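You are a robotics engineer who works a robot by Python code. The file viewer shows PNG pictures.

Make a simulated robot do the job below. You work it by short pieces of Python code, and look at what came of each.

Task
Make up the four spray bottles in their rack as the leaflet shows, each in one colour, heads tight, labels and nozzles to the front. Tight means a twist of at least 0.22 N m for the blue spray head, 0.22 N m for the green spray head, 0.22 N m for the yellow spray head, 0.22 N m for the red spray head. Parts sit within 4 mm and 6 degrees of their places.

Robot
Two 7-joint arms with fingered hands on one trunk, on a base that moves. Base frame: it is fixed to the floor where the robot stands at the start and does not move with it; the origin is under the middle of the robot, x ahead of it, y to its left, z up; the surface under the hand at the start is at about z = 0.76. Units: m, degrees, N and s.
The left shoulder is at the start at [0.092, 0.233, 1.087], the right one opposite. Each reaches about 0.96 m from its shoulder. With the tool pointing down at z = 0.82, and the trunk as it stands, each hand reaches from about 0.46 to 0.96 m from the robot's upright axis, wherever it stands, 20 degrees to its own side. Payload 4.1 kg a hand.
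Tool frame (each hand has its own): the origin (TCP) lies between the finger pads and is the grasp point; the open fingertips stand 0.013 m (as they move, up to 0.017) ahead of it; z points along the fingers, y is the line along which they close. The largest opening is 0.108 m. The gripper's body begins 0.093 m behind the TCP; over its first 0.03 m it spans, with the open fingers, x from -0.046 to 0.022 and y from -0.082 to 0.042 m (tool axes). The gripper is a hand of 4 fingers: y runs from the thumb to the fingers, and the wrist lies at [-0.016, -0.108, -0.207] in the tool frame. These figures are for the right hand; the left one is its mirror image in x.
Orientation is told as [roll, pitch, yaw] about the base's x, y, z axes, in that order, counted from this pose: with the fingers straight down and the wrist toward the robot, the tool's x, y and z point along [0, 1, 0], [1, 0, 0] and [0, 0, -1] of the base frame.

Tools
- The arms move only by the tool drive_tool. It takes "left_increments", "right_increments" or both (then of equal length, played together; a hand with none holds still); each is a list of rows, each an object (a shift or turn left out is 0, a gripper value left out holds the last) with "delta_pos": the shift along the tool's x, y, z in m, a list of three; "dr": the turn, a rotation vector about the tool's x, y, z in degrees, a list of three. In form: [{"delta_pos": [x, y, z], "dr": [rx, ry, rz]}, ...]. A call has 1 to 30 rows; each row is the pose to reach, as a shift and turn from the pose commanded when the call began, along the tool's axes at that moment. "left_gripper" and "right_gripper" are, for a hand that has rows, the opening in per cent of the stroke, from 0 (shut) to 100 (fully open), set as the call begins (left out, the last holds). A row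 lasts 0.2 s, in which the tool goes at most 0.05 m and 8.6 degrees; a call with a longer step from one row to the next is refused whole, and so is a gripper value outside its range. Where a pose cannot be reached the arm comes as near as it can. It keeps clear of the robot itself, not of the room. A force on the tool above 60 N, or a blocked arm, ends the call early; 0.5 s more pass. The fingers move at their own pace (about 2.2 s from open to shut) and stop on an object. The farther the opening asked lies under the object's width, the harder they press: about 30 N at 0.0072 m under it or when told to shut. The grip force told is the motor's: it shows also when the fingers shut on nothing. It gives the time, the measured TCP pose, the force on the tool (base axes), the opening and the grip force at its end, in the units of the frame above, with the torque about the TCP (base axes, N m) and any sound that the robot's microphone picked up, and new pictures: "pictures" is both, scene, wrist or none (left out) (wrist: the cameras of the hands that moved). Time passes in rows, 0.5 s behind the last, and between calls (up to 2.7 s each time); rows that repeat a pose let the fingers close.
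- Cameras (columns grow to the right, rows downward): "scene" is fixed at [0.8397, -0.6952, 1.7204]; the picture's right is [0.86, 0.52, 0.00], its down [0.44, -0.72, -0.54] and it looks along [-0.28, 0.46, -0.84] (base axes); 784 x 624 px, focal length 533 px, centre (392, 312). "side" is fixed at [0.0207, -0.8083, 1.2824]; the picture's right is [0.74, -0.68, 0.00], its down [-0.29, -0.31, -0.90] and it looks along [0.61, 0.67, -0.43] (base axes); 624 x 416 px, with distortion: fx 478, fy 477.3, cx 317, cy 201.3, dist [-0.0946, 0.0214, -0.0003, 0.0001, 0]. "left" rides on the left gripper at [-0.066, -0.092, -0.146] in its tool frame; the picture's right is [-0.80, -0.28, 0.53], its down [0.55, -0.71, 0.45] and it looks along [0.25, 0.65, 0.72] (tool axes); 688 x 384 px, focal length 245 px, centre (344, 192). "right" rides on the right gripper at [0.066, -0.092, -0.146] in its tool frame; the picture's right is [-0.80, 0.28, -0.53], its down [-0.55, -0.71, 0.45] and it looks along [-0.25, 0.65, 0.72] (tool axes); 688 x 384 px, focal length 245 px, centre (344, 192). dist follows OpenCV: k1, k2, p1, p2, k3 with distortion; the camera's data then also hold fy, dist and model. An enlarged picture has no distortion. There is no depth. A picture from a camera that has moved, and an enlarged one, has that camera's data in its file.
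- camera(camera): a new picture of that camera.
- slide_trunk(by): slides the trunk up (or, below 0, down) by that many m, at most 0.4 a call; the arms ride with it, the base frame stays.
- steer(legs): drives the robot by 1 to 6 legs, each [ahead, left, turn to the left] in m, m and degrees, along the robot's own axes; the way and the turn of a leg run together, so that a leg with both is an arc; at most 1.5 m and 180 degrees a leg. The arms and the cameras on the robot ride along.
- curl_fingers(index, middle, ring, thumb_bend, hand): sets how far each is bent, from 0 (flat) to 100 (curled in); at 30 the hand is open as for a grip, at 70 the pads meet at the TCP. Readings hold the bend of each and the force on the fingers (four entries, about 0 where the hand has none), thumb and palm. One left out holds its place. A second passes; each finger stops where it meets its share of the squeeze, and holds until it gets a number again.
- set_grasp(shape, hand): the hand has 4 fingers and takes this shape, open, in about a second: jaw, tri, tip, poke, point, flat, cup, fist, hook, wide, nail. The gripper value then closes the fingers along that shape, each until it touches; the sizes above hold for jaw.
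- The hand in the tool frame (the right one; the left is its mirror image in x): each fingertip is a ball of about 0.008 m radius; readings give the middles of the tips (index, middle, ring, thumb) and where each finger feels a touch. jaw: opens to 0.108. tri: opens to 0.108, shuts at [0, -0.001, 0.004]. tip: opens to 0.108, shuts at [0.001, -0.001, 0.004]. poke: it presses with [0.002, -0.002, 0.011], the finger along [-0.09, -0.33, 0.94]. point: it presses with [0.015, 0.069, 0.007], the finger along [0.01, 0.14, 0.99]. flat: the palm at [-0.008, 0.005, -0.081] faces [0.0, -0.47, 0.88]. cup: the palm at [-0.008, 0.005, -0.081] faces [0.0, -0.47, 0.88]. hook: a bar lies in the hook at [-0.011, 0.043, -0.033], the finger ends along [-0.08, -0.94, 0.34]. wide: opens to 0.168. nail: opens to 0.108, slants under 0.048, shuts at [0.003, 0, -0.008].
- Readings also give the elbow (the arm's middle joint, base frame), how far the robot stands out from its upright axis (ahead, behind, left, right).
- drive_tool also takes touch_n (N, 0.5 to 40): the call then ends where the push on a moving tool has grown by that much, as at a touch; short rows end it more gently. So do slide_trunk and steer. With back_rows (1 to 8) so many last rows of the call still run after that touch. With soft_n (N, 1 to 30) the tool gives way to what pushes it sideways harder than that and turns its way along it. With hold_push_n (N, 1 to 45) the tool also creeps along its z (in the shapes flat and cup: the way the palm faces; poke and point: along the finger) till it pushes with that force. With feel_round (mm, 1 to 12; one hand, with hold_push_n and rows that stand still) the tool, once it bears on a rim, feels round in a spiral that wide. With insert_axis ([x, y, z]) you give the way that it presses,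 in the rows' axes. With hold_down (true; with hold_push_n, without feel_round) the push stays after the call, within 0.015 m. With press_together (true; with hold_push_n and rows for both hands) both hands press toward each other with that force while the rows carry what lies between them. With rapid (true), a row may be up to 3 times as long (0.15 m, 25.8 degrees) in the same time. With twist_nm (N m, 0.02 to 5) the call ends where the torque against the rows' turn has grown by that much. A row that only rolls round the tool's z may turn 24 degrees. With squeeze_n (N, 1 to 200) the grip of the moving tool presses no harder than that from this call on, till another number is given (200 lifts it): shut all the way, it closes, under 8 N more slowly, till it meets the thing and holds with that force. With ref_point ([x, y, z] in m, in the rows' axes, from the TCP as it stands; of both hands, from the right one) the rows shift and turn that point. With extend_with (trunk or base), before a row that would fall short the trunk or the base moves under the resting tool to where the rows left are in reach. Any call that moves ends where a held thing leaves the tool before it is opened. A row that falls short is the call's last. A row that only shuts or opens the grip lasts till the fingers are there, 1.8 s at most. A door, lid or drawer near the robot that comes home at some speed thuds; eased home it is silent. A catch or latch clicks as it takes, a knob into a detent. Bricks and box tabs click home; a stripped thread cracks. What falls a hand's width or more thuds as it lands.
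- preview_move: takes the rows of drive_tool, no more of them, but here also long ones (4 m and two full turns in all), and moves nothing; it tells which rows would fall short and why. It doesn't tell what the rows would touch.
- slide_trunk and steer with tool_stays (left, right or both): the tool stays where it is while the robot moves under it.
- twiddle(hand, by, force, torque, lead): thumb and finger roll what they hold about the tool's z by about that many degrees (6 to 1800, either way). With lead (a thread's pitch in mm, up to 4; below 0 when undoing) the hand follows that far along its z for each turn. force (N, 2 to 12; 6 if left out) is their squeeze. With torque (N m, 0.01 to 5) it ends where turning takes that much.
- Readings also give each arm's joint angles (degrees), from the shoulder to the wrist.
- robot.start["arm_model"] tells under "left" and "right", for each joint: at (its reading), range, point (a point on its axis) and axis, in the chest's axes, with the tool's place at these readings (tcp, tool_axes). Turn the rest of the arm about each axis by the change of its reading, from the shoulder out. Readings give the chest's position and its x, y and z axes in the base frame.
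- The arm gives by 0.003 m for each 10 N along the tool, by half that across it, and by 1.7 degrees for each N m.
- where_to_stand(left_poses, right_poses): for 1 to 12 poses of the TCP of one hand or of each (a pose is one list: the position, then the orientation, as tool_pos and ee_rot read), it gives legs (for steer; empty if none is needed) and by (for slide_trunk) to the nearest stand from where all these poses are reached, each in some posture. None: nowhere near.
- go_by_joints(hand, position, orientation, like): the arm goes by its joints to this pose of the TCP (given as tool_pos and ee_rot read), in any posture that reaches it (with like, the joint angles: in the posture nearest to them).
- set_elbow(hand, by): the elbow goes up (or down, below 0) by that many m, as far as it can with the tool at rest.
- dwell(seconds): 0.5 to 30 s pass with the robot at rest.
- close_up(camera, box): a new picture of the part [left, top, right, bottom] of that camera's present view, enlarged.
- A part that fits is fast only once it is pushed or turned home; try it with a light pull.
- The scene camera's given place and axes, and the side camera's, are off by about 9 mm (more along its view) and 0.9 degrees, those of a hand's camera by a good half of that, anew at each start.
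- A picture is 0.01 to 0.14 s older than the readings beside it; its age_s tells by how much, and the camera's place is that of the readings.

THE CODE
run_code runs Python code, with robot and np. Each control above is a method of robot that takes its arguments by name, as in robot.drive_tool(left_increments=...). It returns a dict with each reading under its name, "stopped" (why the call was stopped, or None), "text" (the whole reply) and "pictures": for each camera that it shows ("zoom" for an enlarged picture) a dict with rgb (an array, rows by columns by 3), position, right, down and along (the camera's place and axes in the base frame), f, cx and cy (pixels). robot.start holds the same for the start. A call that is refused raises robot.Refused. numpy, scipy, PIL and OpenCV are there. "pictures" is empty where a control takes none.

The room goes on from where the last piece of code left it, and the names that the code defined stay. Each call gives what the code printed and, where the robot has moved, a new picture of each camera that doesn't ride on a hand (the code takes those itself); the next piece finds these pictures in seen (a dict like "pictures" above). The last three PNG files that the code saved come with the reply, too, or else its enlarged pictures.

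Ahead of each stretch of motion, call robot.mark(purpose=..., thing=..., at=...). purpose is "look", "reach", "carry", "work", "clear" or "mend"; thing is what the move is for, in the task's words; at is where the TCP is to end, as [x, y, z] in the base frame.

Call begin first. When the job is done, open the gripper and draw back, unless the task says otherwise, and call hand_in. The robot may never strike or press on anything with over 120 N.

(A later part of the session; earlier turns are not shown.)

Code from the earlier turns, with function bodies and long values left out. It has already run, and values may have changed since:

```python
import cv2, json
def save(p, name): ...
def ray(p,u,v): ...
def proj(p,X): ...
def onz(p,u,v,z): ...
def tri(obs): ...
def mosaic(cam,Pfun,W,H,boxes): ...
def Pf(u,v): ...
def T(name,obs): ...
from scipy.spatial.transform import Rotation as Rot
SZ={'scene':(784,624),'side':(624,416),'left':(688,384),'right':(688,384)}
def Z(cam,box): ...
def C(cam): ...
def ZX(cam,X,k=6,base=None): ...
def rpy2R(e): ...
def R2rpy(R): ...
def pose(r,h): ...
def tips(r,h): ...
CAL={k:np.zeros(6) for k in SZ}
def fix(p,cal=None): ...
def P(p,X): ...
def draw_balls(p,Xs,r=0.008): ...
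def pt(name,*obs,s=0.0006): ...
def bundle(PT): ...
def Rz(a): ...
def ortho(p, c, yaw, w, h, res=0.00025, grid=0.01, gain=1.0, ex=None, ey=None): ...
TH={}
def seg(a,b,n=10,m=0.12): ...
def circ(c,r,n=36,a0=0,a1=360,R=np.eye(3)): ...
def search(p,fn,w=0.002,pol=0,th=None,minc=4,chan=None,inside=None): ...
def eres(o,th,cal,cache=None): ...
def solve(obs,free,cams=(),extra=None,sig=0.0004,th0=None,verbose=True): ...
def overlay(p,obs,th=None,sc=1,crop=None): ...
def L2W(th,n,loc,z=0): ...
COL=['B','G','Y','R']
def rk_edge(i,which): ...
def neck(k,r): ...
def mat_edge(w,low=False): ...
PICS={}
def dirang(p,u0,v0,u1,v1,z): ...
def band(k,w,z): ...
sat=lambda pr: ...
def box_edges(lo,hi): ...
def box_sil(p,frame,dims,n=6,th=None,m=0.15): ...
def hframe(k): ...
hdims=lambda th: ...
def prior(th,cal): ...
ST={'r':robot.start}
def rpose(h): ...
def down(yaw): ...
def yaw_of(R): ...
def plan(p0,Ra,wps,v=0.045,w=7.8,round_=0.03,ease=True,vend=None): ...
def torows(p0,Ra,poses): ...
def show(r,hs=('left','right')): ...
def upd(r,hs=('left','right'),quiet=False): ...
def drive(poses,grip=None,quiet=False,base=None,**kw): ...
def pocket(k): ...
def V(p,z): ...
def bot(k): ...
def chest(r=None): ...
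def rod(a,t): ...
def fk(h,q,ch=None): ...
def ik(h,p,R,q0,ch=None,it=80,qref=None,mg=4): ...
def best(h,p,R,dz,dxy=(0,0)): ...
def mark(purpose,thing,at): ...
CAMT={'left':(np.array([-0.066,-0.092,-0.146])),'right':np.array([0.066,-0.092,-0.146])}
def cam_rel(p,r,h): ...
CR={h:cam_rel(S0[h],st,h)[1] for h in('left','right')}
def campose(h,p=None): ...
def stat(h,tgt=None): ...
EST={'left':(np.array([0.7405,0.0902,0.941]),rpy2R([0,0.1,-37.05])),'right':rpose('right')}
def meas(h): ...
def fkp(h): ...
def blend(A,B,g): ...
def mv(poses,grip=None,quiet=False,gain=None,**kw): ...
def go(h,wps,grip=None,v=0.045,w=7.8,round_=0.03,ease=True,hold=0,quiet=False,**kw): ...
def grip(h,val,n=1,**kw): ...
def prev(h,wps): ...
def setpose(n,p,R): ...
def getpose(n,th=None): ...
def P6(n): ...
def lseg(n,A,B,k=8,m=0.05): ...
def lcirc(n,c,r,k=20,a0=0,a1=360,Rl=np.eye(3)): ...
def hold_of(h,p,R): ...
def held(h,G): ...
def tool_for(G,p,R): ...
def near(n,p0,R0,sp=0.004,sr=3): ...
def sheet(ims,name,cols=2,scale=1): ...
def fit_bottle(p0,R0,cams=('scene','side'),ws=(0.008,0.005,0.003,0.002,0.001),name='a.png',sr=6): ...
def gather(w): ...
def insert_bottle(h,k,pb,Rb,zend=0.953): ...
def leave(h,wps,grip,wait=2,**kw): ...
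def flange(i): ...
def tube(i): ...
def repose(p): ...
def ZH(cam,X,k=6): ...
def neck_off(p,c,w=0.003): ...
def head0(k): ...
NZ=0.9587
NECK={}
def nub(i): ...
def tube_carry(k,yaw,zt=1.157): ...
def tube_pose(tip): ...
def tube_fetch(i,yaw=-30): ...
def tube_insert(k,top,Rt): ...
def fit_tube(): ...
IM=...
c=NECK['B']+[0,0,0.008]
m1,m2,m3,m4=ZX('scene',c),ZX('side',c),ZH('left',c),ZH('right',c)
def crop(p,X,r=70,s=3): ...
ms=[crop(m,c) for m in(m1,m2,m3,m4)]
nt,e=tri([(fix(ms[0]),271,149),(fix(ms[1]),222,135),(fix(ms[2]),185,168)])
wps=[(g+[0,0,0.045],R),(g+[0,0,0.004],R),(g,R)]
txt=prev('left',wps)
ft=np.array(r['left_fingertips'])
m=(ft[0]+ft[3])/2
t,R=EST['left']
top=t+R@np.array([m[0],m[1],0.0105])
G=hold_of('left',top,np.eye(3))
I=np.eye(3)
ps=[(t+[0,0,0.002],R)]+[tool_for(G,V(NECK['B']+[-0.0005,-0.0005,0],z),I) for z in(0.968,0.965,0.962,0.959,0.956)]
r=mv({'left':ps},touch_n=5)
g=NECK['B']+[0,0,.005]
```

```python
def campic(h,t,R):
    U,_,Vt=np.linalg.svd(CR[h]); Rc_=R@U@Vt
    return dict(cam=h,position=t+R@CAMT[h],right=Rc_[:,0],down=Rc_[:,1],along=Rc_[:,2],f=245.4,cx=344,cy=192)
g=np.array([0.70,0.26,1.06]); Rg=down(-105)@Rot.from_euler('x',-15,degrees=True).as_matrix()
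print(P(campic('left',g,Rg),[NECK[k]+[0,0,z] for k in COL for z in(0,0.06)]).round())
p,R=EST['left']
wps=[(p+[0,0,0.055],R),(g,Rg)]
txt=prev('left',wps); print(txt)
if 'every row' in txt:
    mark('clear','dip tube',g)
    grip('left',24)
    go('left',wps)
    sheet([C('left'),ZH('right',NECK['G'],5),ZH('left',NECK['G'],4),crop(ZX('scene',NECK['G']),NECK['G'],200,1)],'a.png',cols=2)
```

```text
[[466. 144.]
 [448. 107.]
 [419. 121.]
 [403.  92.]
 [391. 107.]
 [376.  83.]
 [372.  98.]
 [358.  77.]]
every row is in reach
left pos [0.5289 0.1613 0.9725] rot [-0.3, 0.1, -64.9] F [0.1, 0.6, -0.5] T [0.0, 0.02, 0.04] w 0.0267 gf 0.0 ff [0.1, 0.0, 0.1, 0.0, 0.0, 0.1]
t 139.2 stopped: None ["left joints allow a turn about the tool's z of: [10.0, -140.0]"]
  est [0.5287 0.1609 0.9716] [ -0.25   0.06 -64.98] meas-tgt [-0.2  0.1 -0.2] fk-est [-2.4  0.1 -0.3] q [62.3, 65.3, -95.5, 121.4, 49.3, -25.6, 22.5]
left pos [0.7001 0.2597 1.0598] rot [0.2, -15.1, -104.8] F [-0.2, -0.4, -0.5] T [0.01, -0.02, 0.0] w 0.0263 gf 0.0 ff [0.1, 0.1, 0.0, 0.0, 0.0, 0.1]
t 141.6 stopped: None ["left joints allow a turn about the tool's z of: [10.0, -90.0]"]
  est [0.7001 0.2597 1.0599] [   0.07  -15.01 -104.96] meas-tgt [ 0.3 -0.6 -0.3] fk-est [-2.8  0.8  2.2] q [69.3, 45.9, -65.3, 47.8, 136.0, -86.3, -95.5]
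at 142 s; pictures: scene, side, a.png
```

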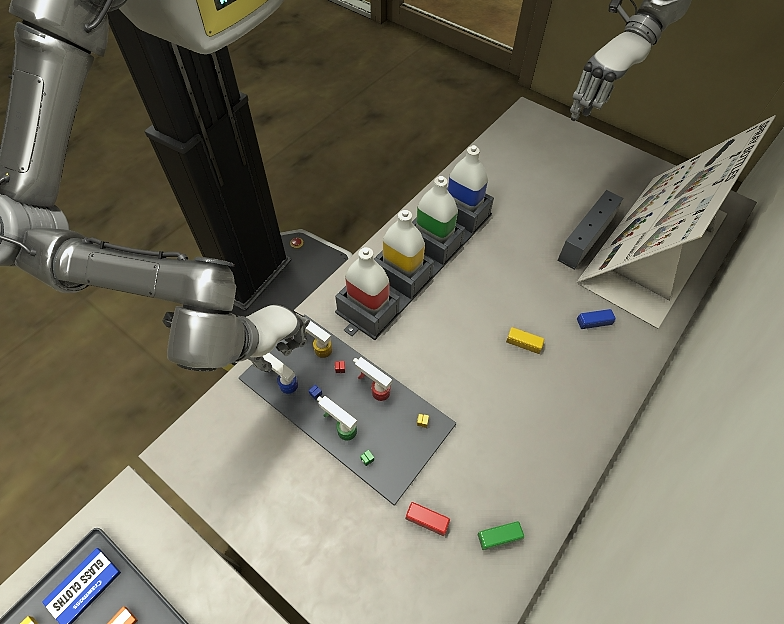

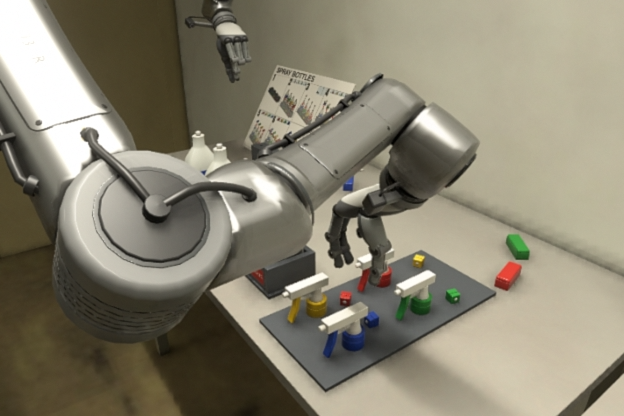

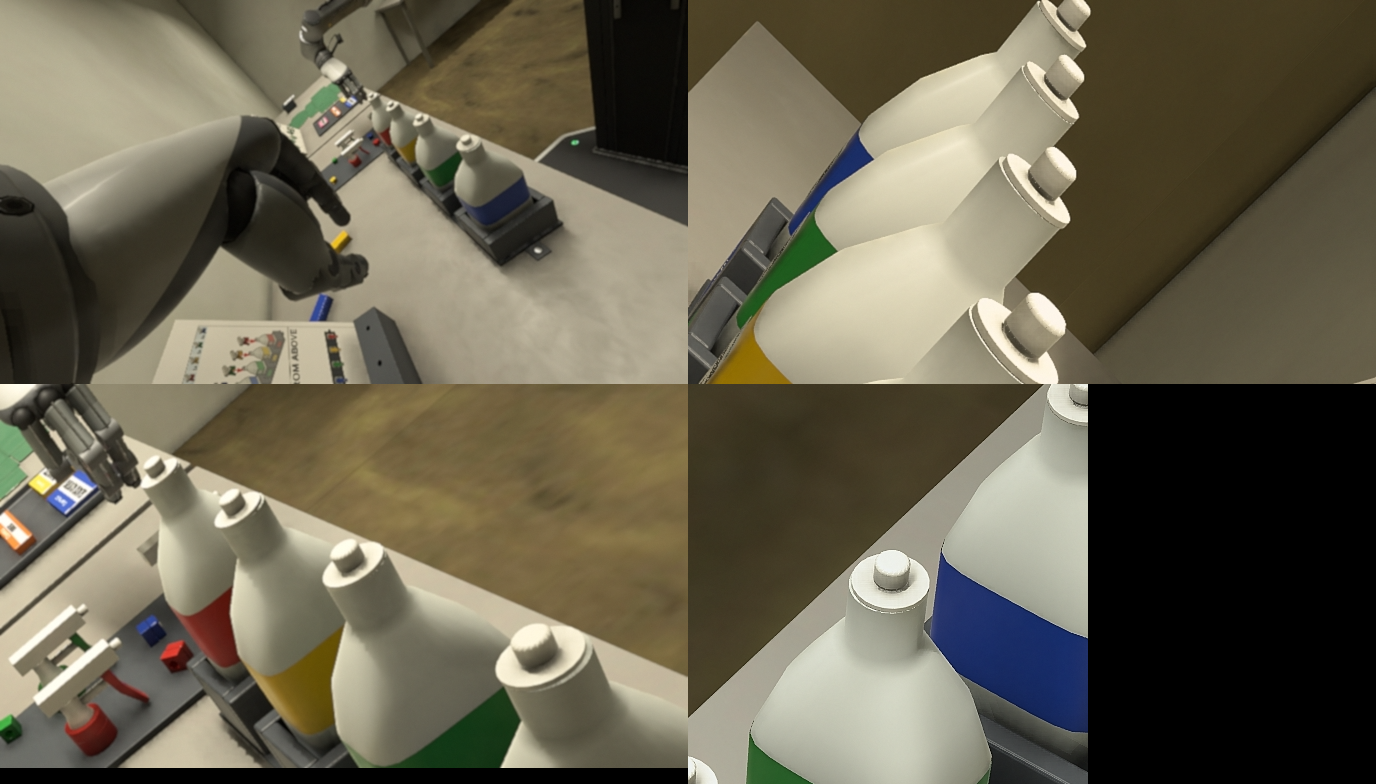

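```python
ims=[]
for k,cam in(('B','side'),('G','side'),('R','scene')):
    p=PICS[cam,'h',k]; o,R=hframe(k)(TH)
    ims.append(ortho(p,o+R@[-0.02,0,-0.035],0,0.11,0.09,0.0002,ex=np.array([0,0,1.]),ey=-R[:,0]))
pr=ZH('right',head0('B')+[-.02,0,-.03],4); o,R=hframe('B')(TH)
ims.append(ortho(pr,o+R@[-0.02,0,-0.035],0,0.11,0.09,0.0002,ex=np.array([0,0,1.]),ey=-R[:,0]))
sheet(ims,'a.png')
TH.update(co_x=0.0,co_r=0.0175,co_lo=-0.0685,co_hi=-0.041)
def collar(k,z,a0,a1):
    def fn(th):
        o,R=hframe(k)(th); return circ(o+R@[th['co_x'],0,th[z]],th['co_r'],10,a0,a1)
    return fn
for w in(0.003,0.002,0.001):
    O=[]
    for k in COL:
        for cam in('scene','side'):
            p=PICS[cam,'h',k]; o,R=hframe(k)(TH); d=fix(p)['position']-o; az=np.degrees(np.arctan2(d[1],d[0]))
            O.append(search(p,collar(k,'co_lo',az-80,az+90),w,1,chan=sat,inside=o+[0,0,TH['co_lo']],minc=6))
            if cam=='side': O.append(search(p,collar(k,'co_hi',az+95,az+135),w,1,chan=sat,inside=o+[0,0,TH['co_hi']],minc=6))
    solve([o for o in O if len(o['idx'])],['co_x','co_r','co_lo','co_hi'])
print({k:TH[k] for k in('co_x','co_r','co_lo','co_hi')})
sheet([overlay(PICS[cam,'h',k],O,crop=40) for k in 'BGR' for cam in('scene','side')],'b.png',cols=6,scale=1.3)
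```

```text
n 98 median |e| mm 0.115 p90 0.305
n 110 median |e| mm 0.112 p90 0.250
n 110 median |e| mm 0.121 p90 0.254
{'co_x': np.float64(-0.0035823573766255085), 'co_r': np.float64(0.017705041905422342), 'co_lo': np.float64(-0.0674731409912563), 'co_hi': np.float64(-0.03999645149703691)}
at 142 s; pictures: a.png, b.png
```

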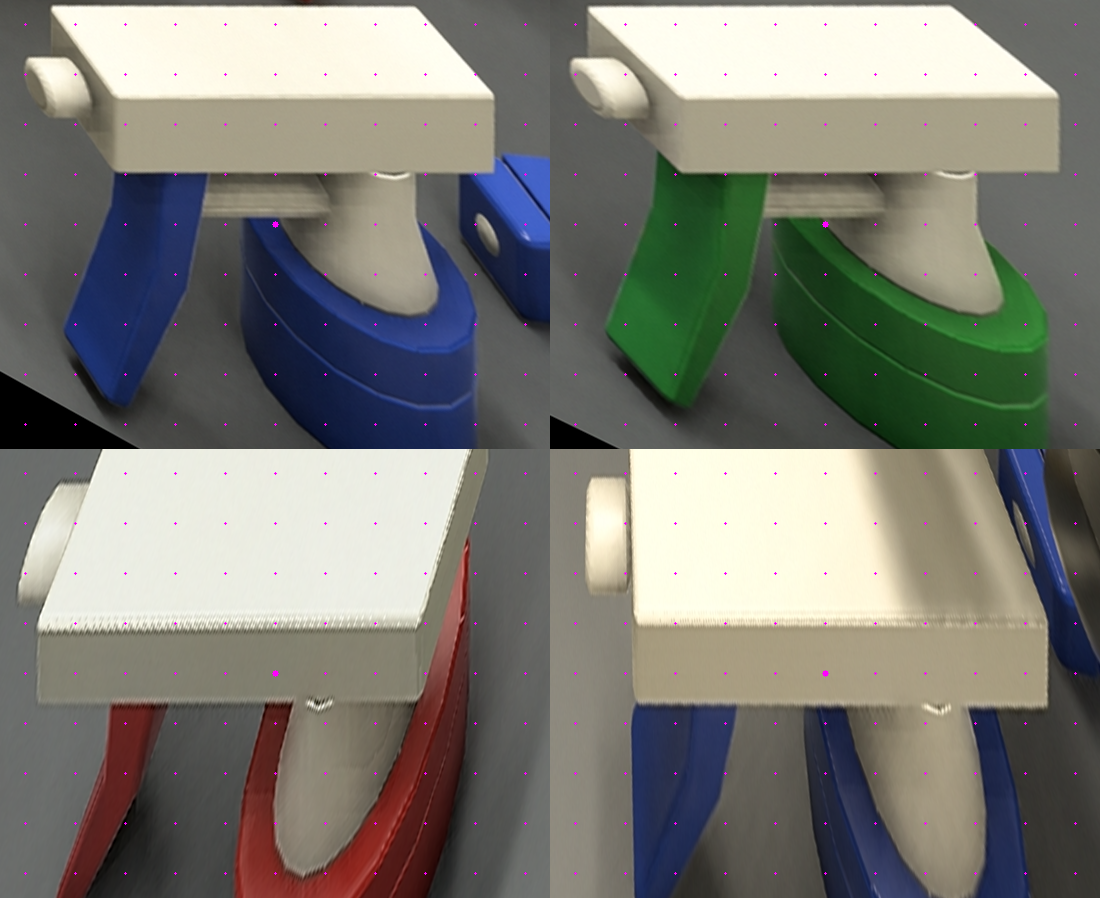

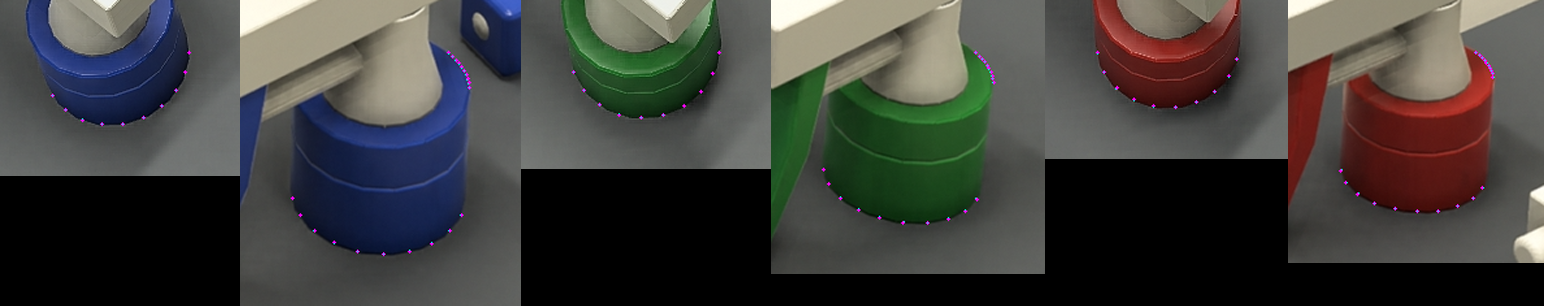

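```python
for k in COL:
    c=L2W(TH,'h'+k,(TH['co_x'],0,0)); TH['h'+k+'_x'],TH['h'+k+'_y']=c[:2]
TH['h_front']+=TH['co_x']; TH['h_back']-=TH['co_x']; TH['co_x']=0.
print(TH['h_front'],TH['h_back'],[head0(k) for k in COL])
def cyl_obs(p,n,c0,c1,r,w,axis=2,chan=sat,pol=1,minc=8,far=True):
    """edges of a cylinder in the frame n, between heights c0<c1 on z"""
    pp,R=getpose(n); d=R.T@(fix(p)['position']-pp); az=np.degrees(np.arctan2(d[1],d[0])); O=[]
    mid=pp+R@[0,0,(c0+c1)/2]
    for sg in(1,-1):
        def fn(th,sg=sg):
            pp,R=getpose(n,th); d=R.T@(fix(p)['position']-pp); a=np.arctan2(d[1],d[0])+sg*np.arccos(min(r/np.hypot(d[0],d[1]),1))
            e=r*np.array([np.cos(a),np.sin(a),0]); return seg(pp+R@(e+[0,0,c0]),pp+R@(e+[0,0,c1]),5,0.12)
        O.append(search(p,fn,w,pol,chan=chan,inside=mid,minc=minc))
    O.append(search(p,lcirc(n,(0,0,c0),r,12,az-72,az+84),w,pol,chan=chan,inside=pp+R@[0,0,c0],minc=minc))
    if far:
        for a0 in(az+95,az-125): O.append(search(p,lcirc(n,(0,0,c1),r,3,a0,a0+40),w,pol,chan=chan,inside=pp+R@[0,0,c1],minc=minc))
    return O
HD=lambda th:((-th['h_front'],-th['h_w'],-th['h_h']),(th['h_back'],th['h_w'],0))
def fit_head(p0,R0,pics,ws=(0.004,0.002,0.001),free=None,sp=0.004,sr=4,wt=None,quiet=False):
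    setpose('o',p0,R0)
    for w in ws:
        O=[]
        for p in pics:
            Op=cyl_obs(p,'o',TH['co_lo'],TH['co_hi'],TH['co_r'],w)
            fs,c=box_sil(p,lambda th:getpose('o',th),HD,4)
            Op+=[search(p,fn,w,1,inside=c,minc=14) for fn,_ in fs]
            for o in Op: o['s']=(wt or {}).get(p['cam'],0.0003)
            O+=Op
        solve([o for o in O if len(o['idx'])],free or P6('o'),extra=near('o',p0,R0,sp,sr),verbose=(w==ws[-1] and not quiet))
    p,R=getpose('o'); IM.extend([overlay(q,O,crop=30) for q in pics])
    if not quiet: print('head top',p,'rpy',Rot.from_matrix(R).as_euler('xyz',degrees=True).round(2),'collar foot',p+R@[0,0,TH['co_lo']],'vs guess',((p-p0)*1000).round(1))
    return p,R
IM=[]
fit_head(head0('B'),Rz(TH['hB_yaw']),[ZH('right',head0('B')+[-.02,0,-.03],4)],free=['o_x','o_y','o_yaw'])
R=down(TH['hB_yaw']+90); g=head0('B')+[0,0,-0.0045]
mark('reach','blue spray head',g)
r=go('right',[(g,R)],grip=32,v=0.03); print(r['right_fingertips'])
fit_head(head0('B'),Rz(TH['hB_yaw']),[ZH('right',head0('B')+[-.02,0,-.03],3)],free=['o_x','o_y','o_yaw'])
IM.append(crop(ZX('side',g,5),g,180,1))
sheet(IM,'a.png',cols=3)
```

```text
0.054673643778210775 0.01958235737662551 [array([ 0.4433, -0.42  ,  0.8367]), array([ 0.5916, -0.439 ,  0.8367]), array([ 0.4559, -0.3204,  0.8367]), array([ 0.6043, -0.3396,  0.8367])]
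n 46 median |e| mm 0.164 p90 0.335
head top [ 0.4428 -0.4197  0.8367] rpy [ 0.    0.   -7.16] collar foot [ 0.4428 -0.4197  0.7692] vs guess [-0.4  0.3  0. ]
right pos [ 0.4432 -0.4191  0.8319] rot [-0.5, -0.1, 82.7] F [-1.2, -0.4, -0.2] T [0.01, -0.02, -0.01] w 0.0339 gf 0.1 ff [0.1, 0.1, 0.0, 0.1, 0.1, 0.0]
t 143.2 stopped: None ["right joints allow a turn about the tool's z of: [130.0, -200.0]"]
  est [ 0.4433 -0.4196  0.8325] [-0.17 -0.05 82.81] meas-tgt [-0.   1.   0.7] fk-est [-2.4  1.7  2.2] q [0.1, 45.9, -7.2, 97.1, 81.1, -79.1, -76.2]
[[0.0081, 0.0243, 0.0048], [-0.01, 0.0265, 0.0047], [-0.027, -0.0078, -0.0599], [-0.0018, -0.025, 0.0028]]
n 27 median |e| mm 0.297 p90 0.704
head top [ 0.4428 -0.4207  0.8367] rpy [ 0.    0.   -6.77] collar foot [ 0.4428 -0.4207  0.7692] vs guess [-0.5 -0.7  0. ]
at 143 s; pictures: scene, side, a.png
```

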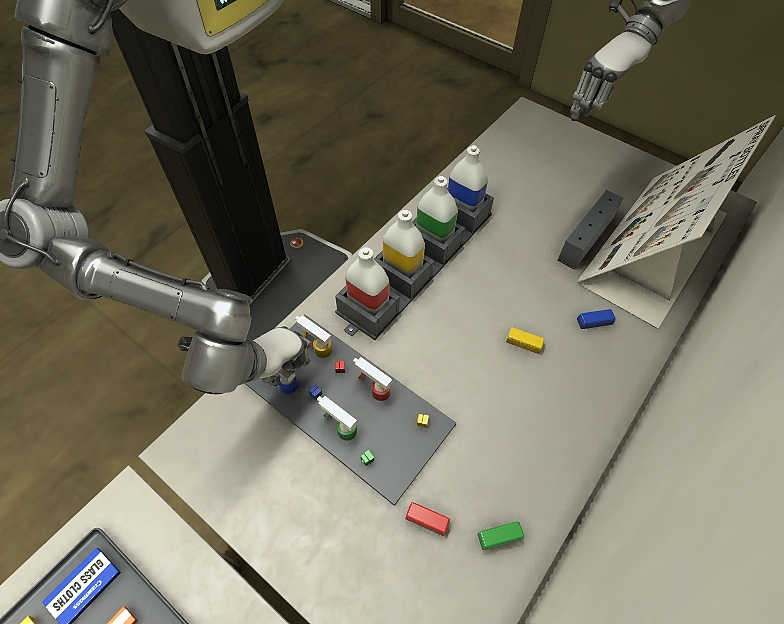

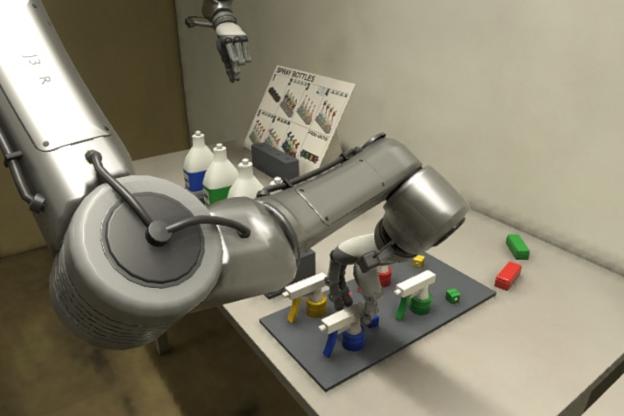

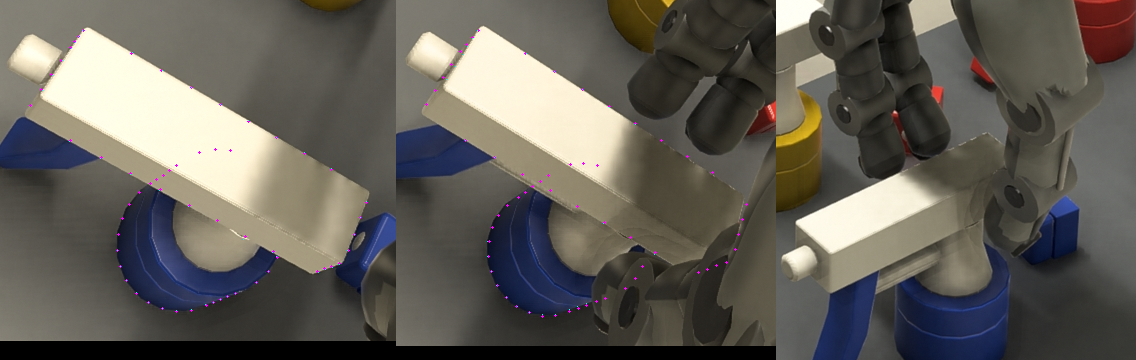

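```python
FZ=0.9607
def fit_flange(k,pics):
    c=V(NECK[k],FZ); TH.update(q_x=c[0],q_y=c[1]); out=[]
    def fn(th): return circ([th['q_x'],th['q_y'],0.9705],0.0056,16)
    return None
def neck_sil(p,w,z0=0.941,z1=0.957,r=0.014,pol=1,minc=6):
    O=[]
    for sg in(1,-1):
        def fn(th,sg=sg):
            c=np.array([th['q_x'],th['q_y'],0]); d=fix(p)['position']-c; a=np.arctan2(d[1],d[0])+sg*np.arccos(th.get('nk_ro',r)/np.hypot(d[0],d[1]))
            e=c+th.get('nk_ro',r)*np.array([np.cos(a),np.sin(a),0]); return seg(e+[0,0,z0],e+[0,0,z1],6,0.05)
        O.append(search(p,fn,w,pol,inside=[TH['q_x'],TH['q_y'],(z0+z1)/2],minc=minc))
    return O
IM=[]
for k in COL:
    TH.update(q_x=NECK[k][0],q_y=NECK[k][1])
    p=ZX('scene',NECK[k]); fn=lambda th: circ([th['q_x'],th['q_y'],FZ],0.0133,24)
    pl=ZH('left',NECK[k],6)
    o=search(p,fn,0.0015,1,inside=V(NECK[k],FZ),minc=10)
    Os=neck_sil(p,0.0015); solve(Os,['q_x','q_y','nk_ro'],extra=lambda th,cal:[(th['q_x']-NECK[k][0])/.002,(th['q_y']-NECK[k][1])/.002],verbose=False)
    print(k,'scene',(np.array([TH['q_x'],TH['q_y']])-NECK[k][:2])*1000,TH['nk_ro'])
    Ol=neck_sil(pl,0.002,pol=0); IM+=[overlay(p,Os+[o],crop=25),overlay(pl,Ol,crop=45)]
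sheet(IM,'b.png',cols=4,scale=2)
r=grip('right',0,n=3,squeeze_n=20); print(r['right_fingertips'],r.get('right_touch'))
Gh=hold_of('right',head0('B'),Rz(TH['hB_yaw']))
IM=[]; ph,Rh=fit_head(*held('right',Gh),[ZH('right',head0('B')+[-.02,0,-.03],3),ZX('side',head0('B')+[-.02,0,-.03])])
sheet(IM,'a.png',cols=3)
```

```text
B scene [-0.437  -0.1534] 0.01297847589578568
G scene [0.0807 0.0351] 0.013447483567805542
Y scene [0.0934 0.0504] 0.013128454998416987
R scene [0.5519 0.3762] 0.012636209879596688
right pos [ 0.443  -0.4192  0.8319] rot [-0.5, -0.1, 82.7] F [0.7, -0.6, -0.2] T [0.0, 0.02, 0.0] w 0.0118 gf 20.1 ff [9.8, 9.1, 0.0, 0.1, 18.8, 0.0]
t 145.3 stopped: None ["right joints allow a turn about the tool's z of: [130.0, -200.0]"]
  est [ 0.4433 -0.4196  0.8325] [-0.17 -0.05 82.81] meas-tgt [-0.2  0.5  0.4] fk-est [-2.4  1.7  2.2] q [0.1, 45.9, -7.2, 97.1, 81.1, -79.1, -76.2]
[[0.0095, 0.0133, 0.0041], [-0.0087, 0.0133, 0.0042], [-0.0273, -0.0058, -0.0691], [0.0002, -0.0149, 0.0022]] [[0.0094, 0.0075, 0.0038], [-0.0089, 0.008, 0.0043], None, [-0.0002, -0.0107, 0.0026]]
n 56 median |e| mm 0.133 p90 0.309
head top [ 0.4427 -0.4209  0.8387] rpy [-0.47 -0.43 -6.06] collar foot [ 0.4432 -0.4215  0.7712] vs guess [-0.5 -0.9  2. ]
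at 145 s; pictures: scene, side, b.png, a.png
```

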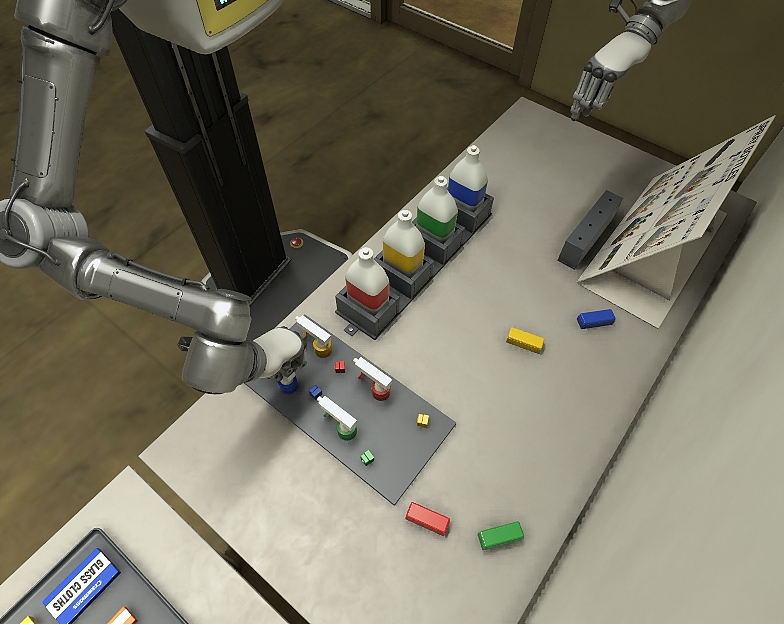

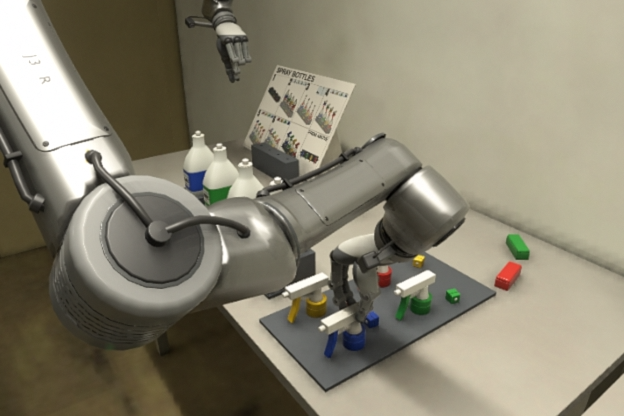

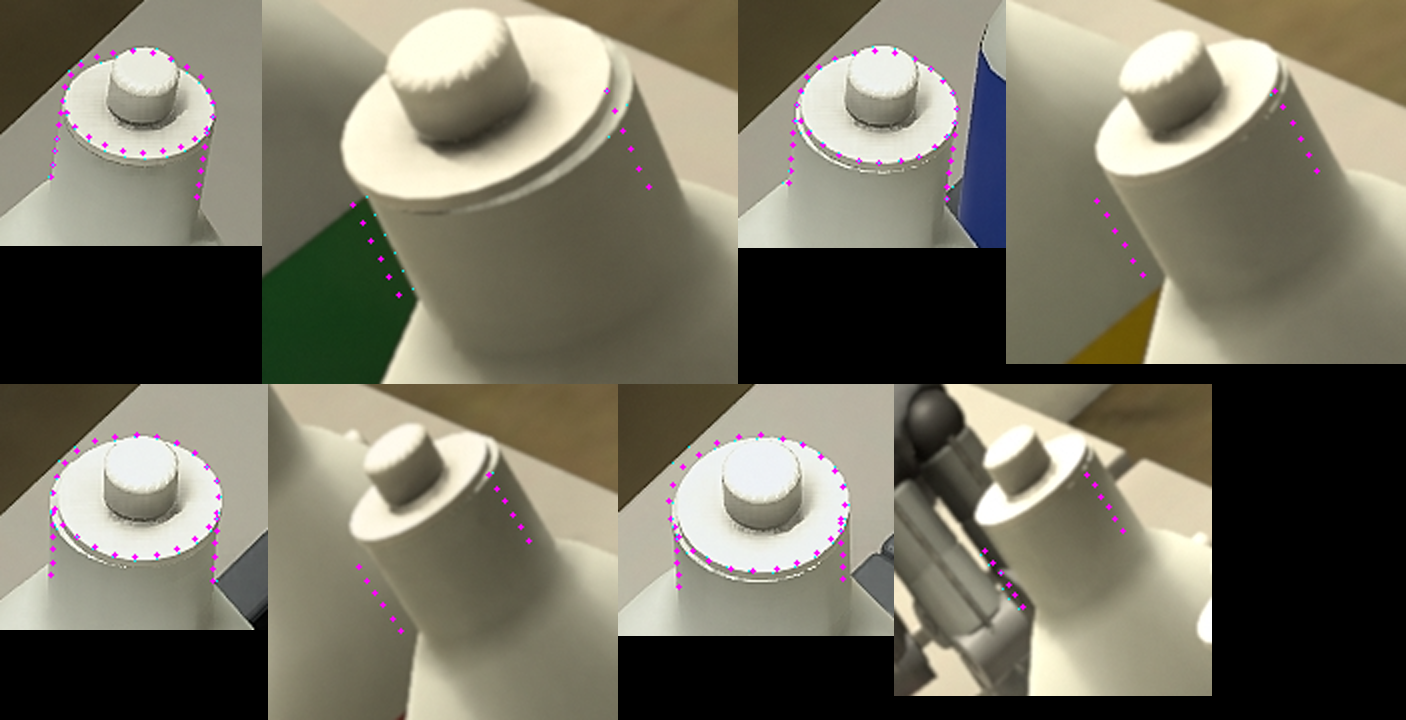

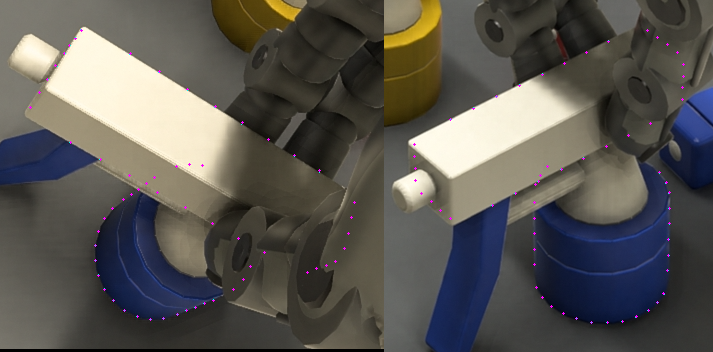

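```python
CAL['L']=CAL['left'].copy(); SZ['L']=SZ['left']
def ZL(X,k=6):
    p=ZH('left',X,k); p['cam']='L'; return p
DZ=NZ-TH['nk_z']; TH['nk_ro']=0.0137
for k in COL: TH.update({'s'+k+'_x':NECK[k][0],'s'+k+'_y':NECK[k][1],'s'+k+'_z':NZ,'s'+k+'_rx':0,'s'+k+'_ry':0,'s'+k+'_yaw':TH['rk_yaw']})
def bottle_obs(p,n,w,neck=True):
    a,b=TH['bt_a'],TH['bt_b']; r=0.013; zs=[TH['bd_lo']-TH['nk_z'],TH['bd_hi']-TH['nk_z']]; O=[]
    pp,R=getpose(n); cl=R.T@(fix(p)['position']-pp); d=np.linalg.norm(cl)
    for (A,B),vis,m in((((a,-b+r),(a,b-r)),cl[0]>a+.1*d,5),(((-a,-b+r),(-a,b-r)),cl[0]<-a-.1*d,5),(((-a+r,-b),(a-r,-b)),cl[1]<-b-.1*d,8),(((-a+r,b),(a-r,b)),cl[1]>b+.1*d,8)):
        if vis:
            for z in zs: O.append(search(p,lseg(n,(*A,z),(*B,z),m),w,1,chan=sat,minc=8,inside=pp+R@[(A[0]+B[0])/2,(A[1]+B[1])/2,np.mean(zs)]))
    if neck:
        for sg in(1,-1):
            def fn(th,sg=sg):
                pp,R=getpose(n,th); d=R.T@(fix(p)['position']-pp); a=np.arctan2(d[1],d[0])+sg*np.arccos(th['nk_ro']/np.hypot(d[0],d[1]))
                e=th['nk_ro']*np.array([np.cos(a),np.sin(a),0]); return seg(pp+R@(e+[0,0,-0.018]),pp+R@(e+[0,0,-0.001]),6,0.05)
            O.append(search(p,fn,min(w,0.003),0,inside=pp-R[:,2]*.01,minc=6))
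    return O
PL={k:ZL(NECK[k]-[0,0,.08],3 if k in'BG' else 4.5) for k in COL}
PS={k:ZX('scene',NECK[k]-[0,0,.06],6) for k in COL}
PD={k:ZX('side',NECK[k]-[0,0,.06],4.5) for k in 'BG'}
def calib_L(ws,free=True):
    for w in ws:
        O=[]
        for k in COL:
            O+=bottle_obs(PL[k],'s'+k,w)+bottle_obs(PS[k],'s'+k,min(w,.002))
            if k in PD: O+=bottle_obs(PD[k],'s'+k,min(w,.002))
            i=COL.index(k)
            for wv in(('oF',) if k!='B' else ()): pass
        ex=lambda th,cal: list((cal['L'][:3]-CAL['left'][:3])/0.003)+list((cal['L'][3:]-CAL['left'][3:])/np.radians(0.5))+[(th['s'+k+s]-NECK[k][j])/0.001 for k in COL for j,s in enumerate(('_x','_y'))]
        solve([o for o in O if len(o['idx'])],['s'+k+s for k in COL for s in('_x','_y','_yaw')]+(['nk_ro'] if w<0.002 else []),['L'],ex)
    return O
O=calib_L((0.004,0.002,0.001))
print(CAL['L'][:3]*1000,np.degrees(CAL['L'][3:]),TH['nk_ro'])
for k in COL: print(k,getpose('s'+k)[0],(getpose('s'+k)[0]-NECK[k])*1000,TH['s'+k+'_yaw'])
sheet([overlay(p,O,crop=20) for p in list(PL.values())+list(PD.values())],'a.png',cols=6)
```

```text
n 267 median |e| mm 0.203 p90 0.485
n 266 median |e| mm 0.202 p90 0.426
n 265 median |e| mm 0.104 p90 0.340
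[-2.4564 -1.6534  0.9654] [-0.6317 -0.283   0.602 ] 0.013485996825230292
B [0.5268 0.1622 0.9587] [-0.08   -0.0168  0.    ] -7.756519656636586
G [0.5116 0.0437 0.9587] [0.0182 0.0949 0.    ] -7.966194472813143
Y [ 0.4964 -0.0741  0.9587] [-0.0777 -0.2058  0.    ] -7.305776573814165
R [ 0.4829 -0.1928  0.9587] [1.0556 0.433  0.    ] -7.195727218798865
at 145 s; pictures: a.png
```

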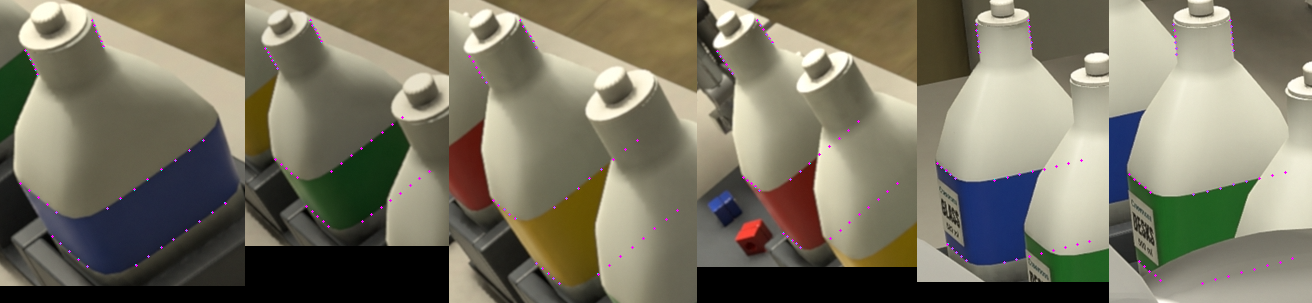

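```python
for k in COL: NECK[k]=getpose('s'+k)[0]
Gh=hold_of('right',ph,Rh)
HZ=-TH['co_lo']
def head_carry(k,G,yaw):
    p,R=EST['right']; t,Rt=tool_for(G,V(NECK[k],0.967+HZ),Rz(yaw))
    d=V(t-p,0); L=np.linalg.norm(d); d/=L
    zc=t[2]+0.022; dr=V(NECK['R']-p,0)@d
    wps=[(p+[0,0,0.09],R),(V(p+d*max(dr-0.085,0.02),zc),blend((p,R),(t,Rt),0.5)[1]),(V(t,zc),Rt),(t,Rt)]
    txt=prev('right',wps); print(txt)
    if 'every row' not in txt: return False
    mark('carry',NAME[k]+' spray head',t-[0,0,0.017])
    go('right',wps,round_=0.02); print('elbow',ST['r']['right_elbow']); return True
NAME=dict(B='blue',G='green',Y='yellow',R='red')
if head_carry('B',Gh,TH['rk_yaw']):
    IM=[]; c=held('right',Gh)[0]+[-.015,0,-.04]
    pics=[ZH('right',c,3),ZX('side',c),ZX('scene',c),ZL(c,3.5)]
    ph,Rh=fit_head(*held('right',Gh),pics,wt={'right':0.001}); print(NECK['B'])
    sheet(IM,'a.png',cols=4,scale=1.3)
```

```text
every row is in reach
right pos [0.5273 0.1621 1.0274] rot [0.3, -0.6, 81.8] F [0.6, 0.6, 0.5] T [0.01, 0.02, 0.01] w 0.0116 gf 20.3 ff [9.2, 9.2, 0.0, 0.0, 18.3, 0.0]
t 150.6 stopped: None ["right joints allow a turn about the tool's z of: [90.0, -170.0]"]
  est [0.5277 0.1631 1.0278] [ 0.26 -0.51 81.69] meas-tgt [ 0.9 -1.  -1.1] fk-est [-3.1  0.7  2.2] q [51.1, 13.6, -57.4, 102.9, 53.0, -70.9, 1.2]
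elbow [0.3965, -0.2551, 1.15]
n 103 median |e| mm 0.221 p90 0.856
head top [0.5263 0.1615 1.0322] rpy [-1.57 -1.69 -7.34] collar foot [0.528  0.1594 0.9647] vs guess [-0.9 -0.2 -1.8]
[0.5268 0.1622 0.9587]
at 151 s; pictures: scene, side, a.png
```

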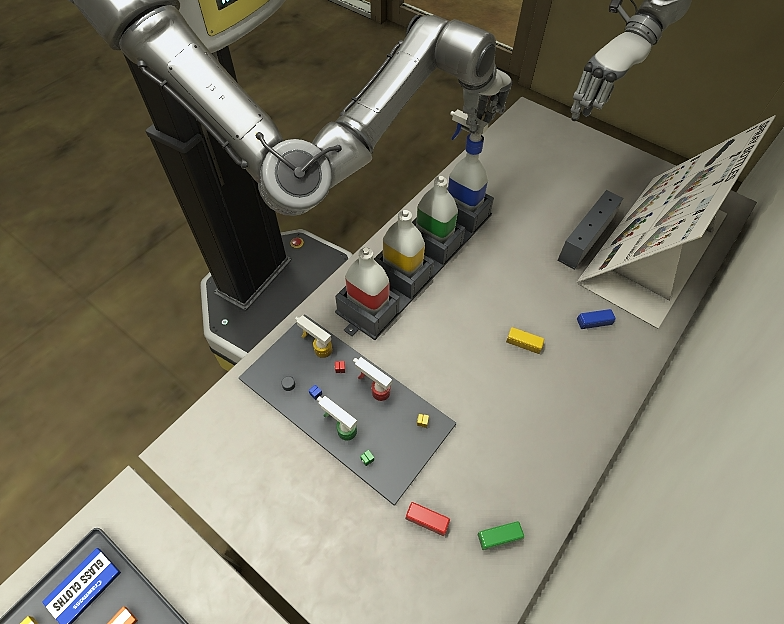

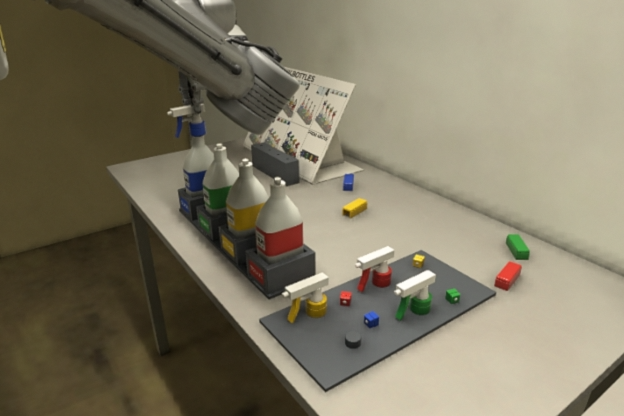

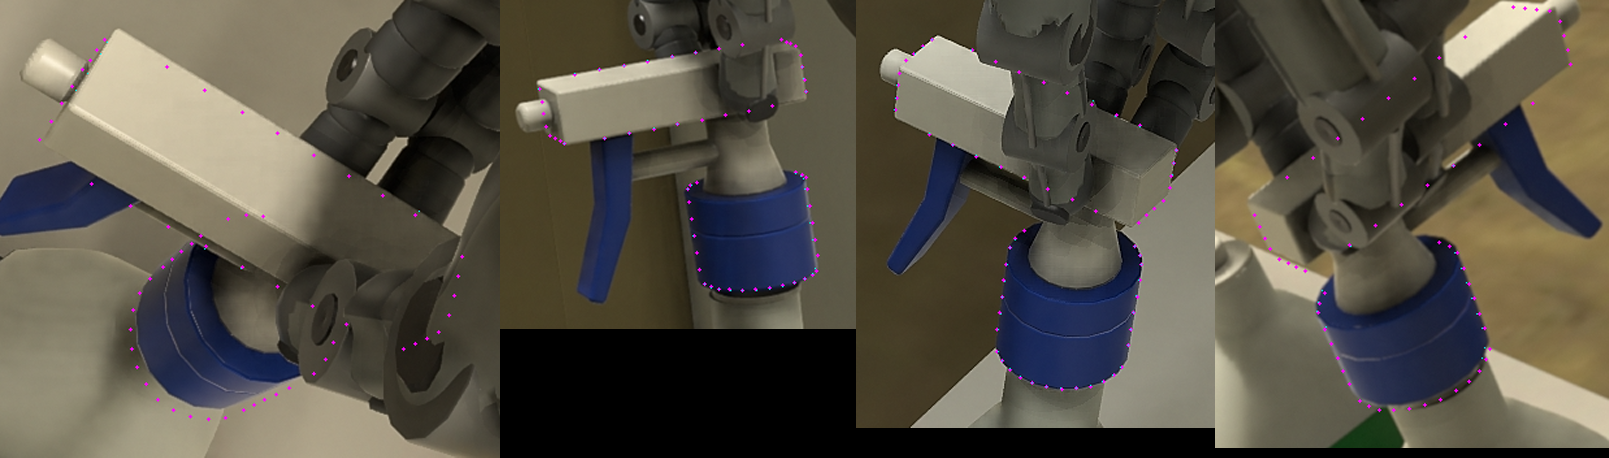

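```python
def fit_neck(k,pics,ws=(0.002,0.001),tilt=False):
    n='s'+k; p0,R0_=getpose(n)
    for w in ws:
        O=[]
        for p in pics: O+=bottle_obs(p,n,w)
        solve([o for o in O if len(o['idx'])],[n+'_x',n+'_y',n+'_yaw']+([n+'_rx',n+'_ry',n+'_z'] if tilt else []),extra=near(n,p0,R0_,0.003,2),verbose=False)
    p,R=getpose(n); print('neck',p,((p-p0)*1000).round(1),Rot.from_matrix(R).as_euler('xyz',degrees=True).round(2)); return p,R,O
def regL(k):
    """re-register the parked camera on bottle k, whose pose is known"""
    p=ZL(NECK[k]-[0,0,.06],3.5 if k in'BG' else 5); c0=CAL['L'].copy()
    for w in(0.002,0.001):
        O=bottle_obs(p,'s'+k,w)
        solve([o for o in O if len(o['idx'])],[],['L'],lambda th,cal:list((cal['L'][:3]-c0[:3])/0.0007)+list((cal['L'][3:]-c0[3:])/np.radians(0.1)),verbose=False)
    print('L moved',((CAL['L']-c0)[:3]*1000).round(2),np.degrees((CAL['L']-c0)[3:]).round(2)); return p,O
pn=[ZX('side',NECK['B']-[0,0,.05],5),ZX('scene',NECK['B']-[0,0,.05])]
_,_,O=fit_neck('B',pn); pL,OL=regL('B')
IM=[]; pics=[ZX('side',c),ZX('scene',c),ZL(c,3.5)]
ph,Rh=fit_head(ph,Rh,pics,ws=(0.002,0.001,0.0007))
sheet(IM+[overlay(p,O+OL,crop=20) for p in pn+[pL]],'a.png',cols=3,scale=1.3)
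```

```text
neck [0.5268 0.1622 0.9587] [-0.  0.  0.] [ 0.   0.  -7.7]
L moved [ 0.39  0.31 -0.33] [-0.05  0.05  0.06]
n 100 median |e| mm 0.155 p90 0.610
head top [0.5263 0.1613 1.0321] rpy [-1.06 -1.35 -7.12] collar foot [0.5277 0.1598 0.9647] vs guess [ 0.1 -0.2 -0.1]
at 151 s; pictures: a.png
```

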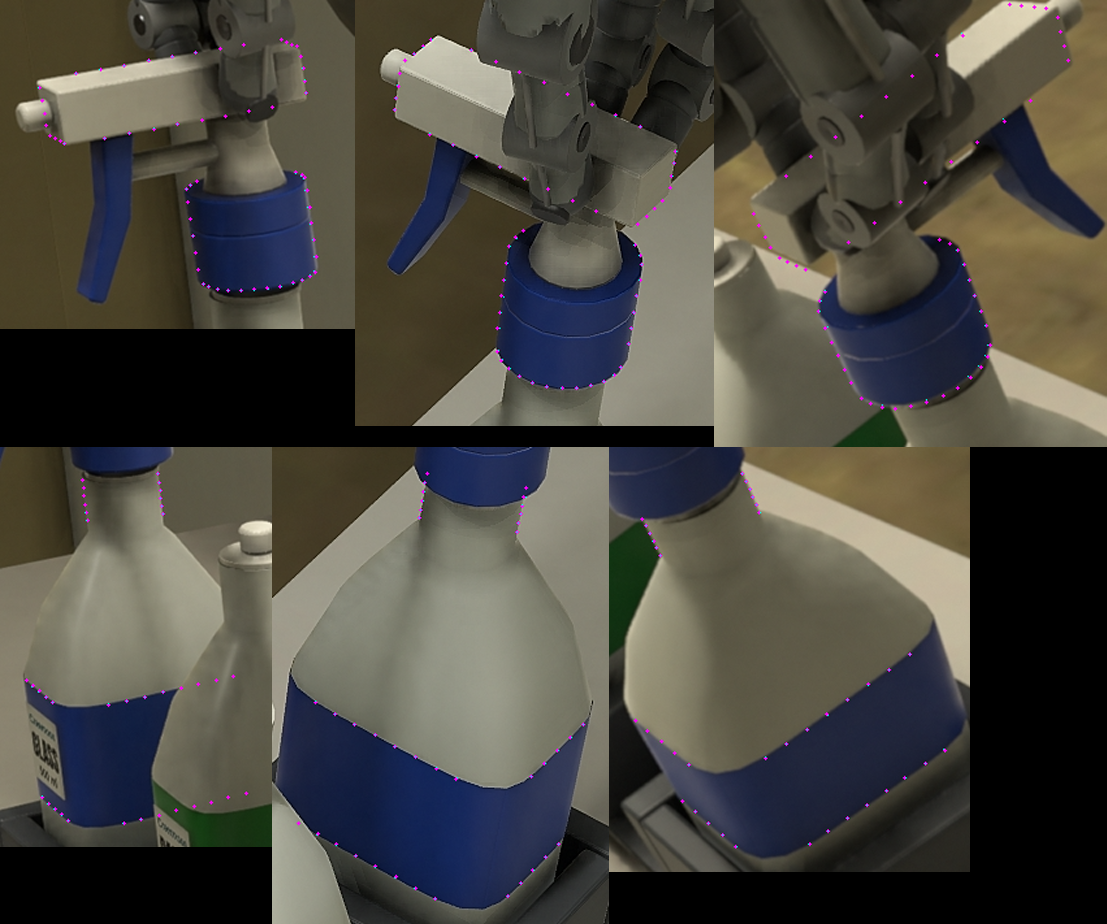

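```python
Gh=hold_of('right',ph,Rh)
def head_pose(k,zfoot,yaw): return tool_for(Gh,V(NECK[k],zfoot+HZ),Rz(yaw))
ps=[head_pose('B',z,TH['rk_yaw']) for z in(0.9645,0.963,0.960,0.957,0.954,0.951,0.948,0.945,0.942)]
r=mv({'right':ps},touch_n=4)
print('foot',held('right',Gh)[0]-[0,0,HZ])
def look_head(k,guess=None,cams=('side','scene','L'),**kw):
    g=guess or held('right',Gh); c=g[0]+g[1]@[-.015,0,-.04]
    pics=[ZL(c,3.5 if k=='B' else 5) if cam=='L' else ZH('right',c,3) if cam=='right' else ZX(cam,c) for cam in cams]
    return fit_head(*g,pics,wt={'right':0.002},**kw)
IM=[]; ph,Rh=look_head('B'); sheet(IM,'a.png',cols=3,scale=1.3)
```

```text
right pos [0.5275 0.1637 1.014 ] rot [1.7, -1.3, 81.7] F [0.0, 0.2, 1.7] T [0.01, -0.02, 0.01] w 0.0115 gf 20.0 ff [9.7, 9.0, 0.0, 0.0, 18.7, 0.0]
t 152.8 stopped: stopped in row 8 (right hand): the force on the tool changed by as much as was asked; the commanded pose now lies on the row's line, as far along as the tool got ["right joints allow a turn about the tool's z of: [90.0, -170.0]", "stopped in row 8 (right hand): the force on the tool changed by as much as was asked; the commanded pose now lies on the row's line, as far along as the tool got"]
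  est [0.5274 0.165  1.0141] [ 1.61 -1.26 81.76] meas-tgt [-0.2  0.1  9.1] fk-est [-3.3  1.   2.1] q [49.9, 13.3, -57.5, 101.3, 53.7, -69.0, -0.2]
foot [0.5261 0.1631 0.951 ]
n 102 median |e| mm 0.137 p90 0.733
head top [0.5263 0.1628 1.0182] rpy [-0.44  0.1  -7.46] collar foot [0.5262 0.1623 0.9508] vs guess [ 0.2 -0.2 -0.2]
at 153 s; pictures: scene, side, a.png
```

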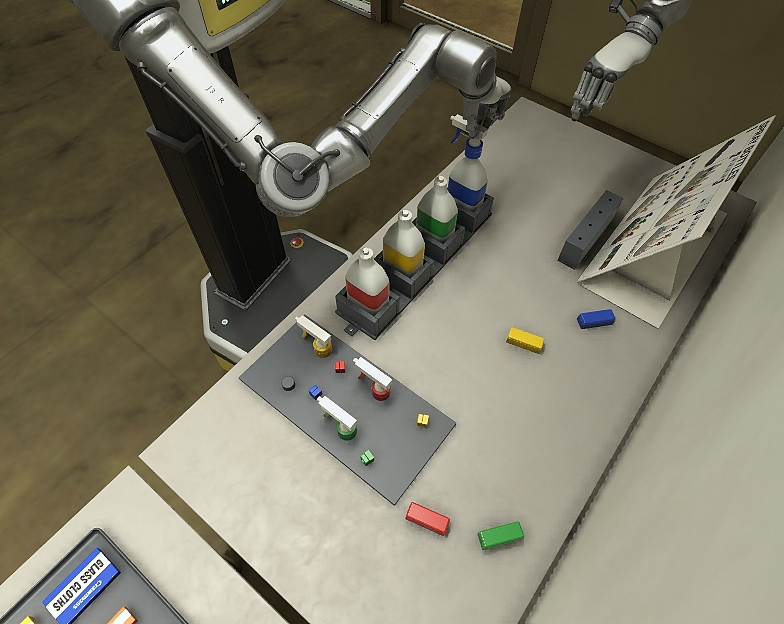

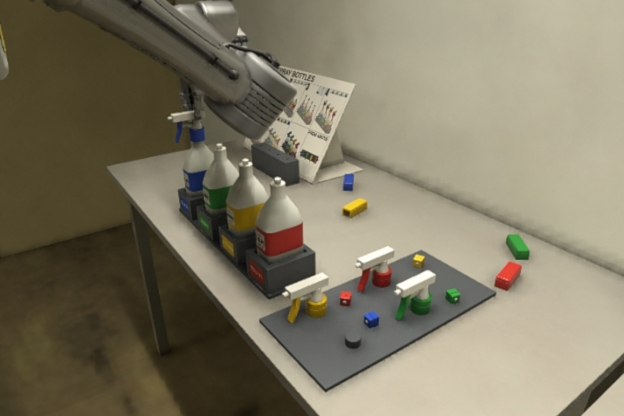

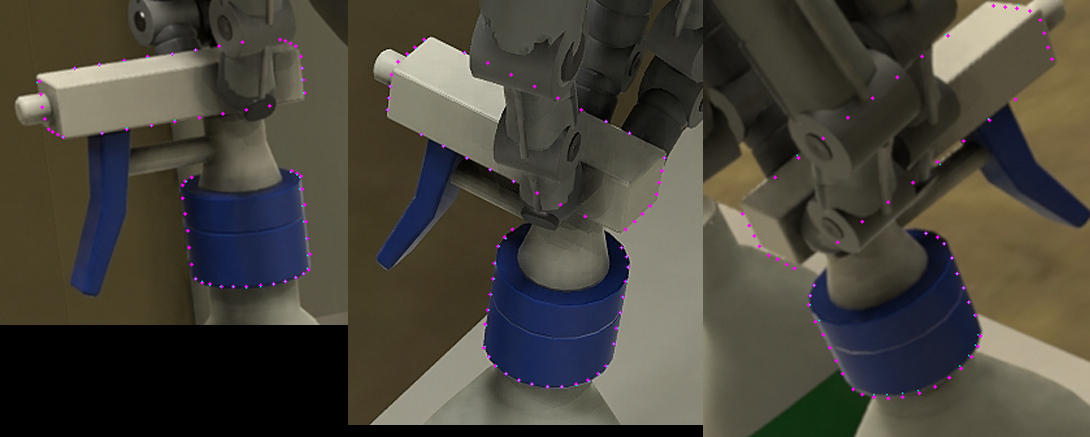

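```python
def turn_poses(h,c,angs,dz=None,base=None):
    t,R=base or EST[h]; c=V(c,t[2]); out=[]
    for i,a_ in enumerate(angs):
        Q=Rz(a_); out.append((c+Q@(t-c)+[0,0,0 if dz is None else dz[i]],Q@R))
    return out
for end in(-130,130):
    angs=np.linspace(0,end,14)[1:]
    print(end,prev('right',turn_poses('right',NECK['B'],angs)))
```

```text
-130 every row is in reach
130 every row is in reach
at 153 s; pictures: scene, side
```

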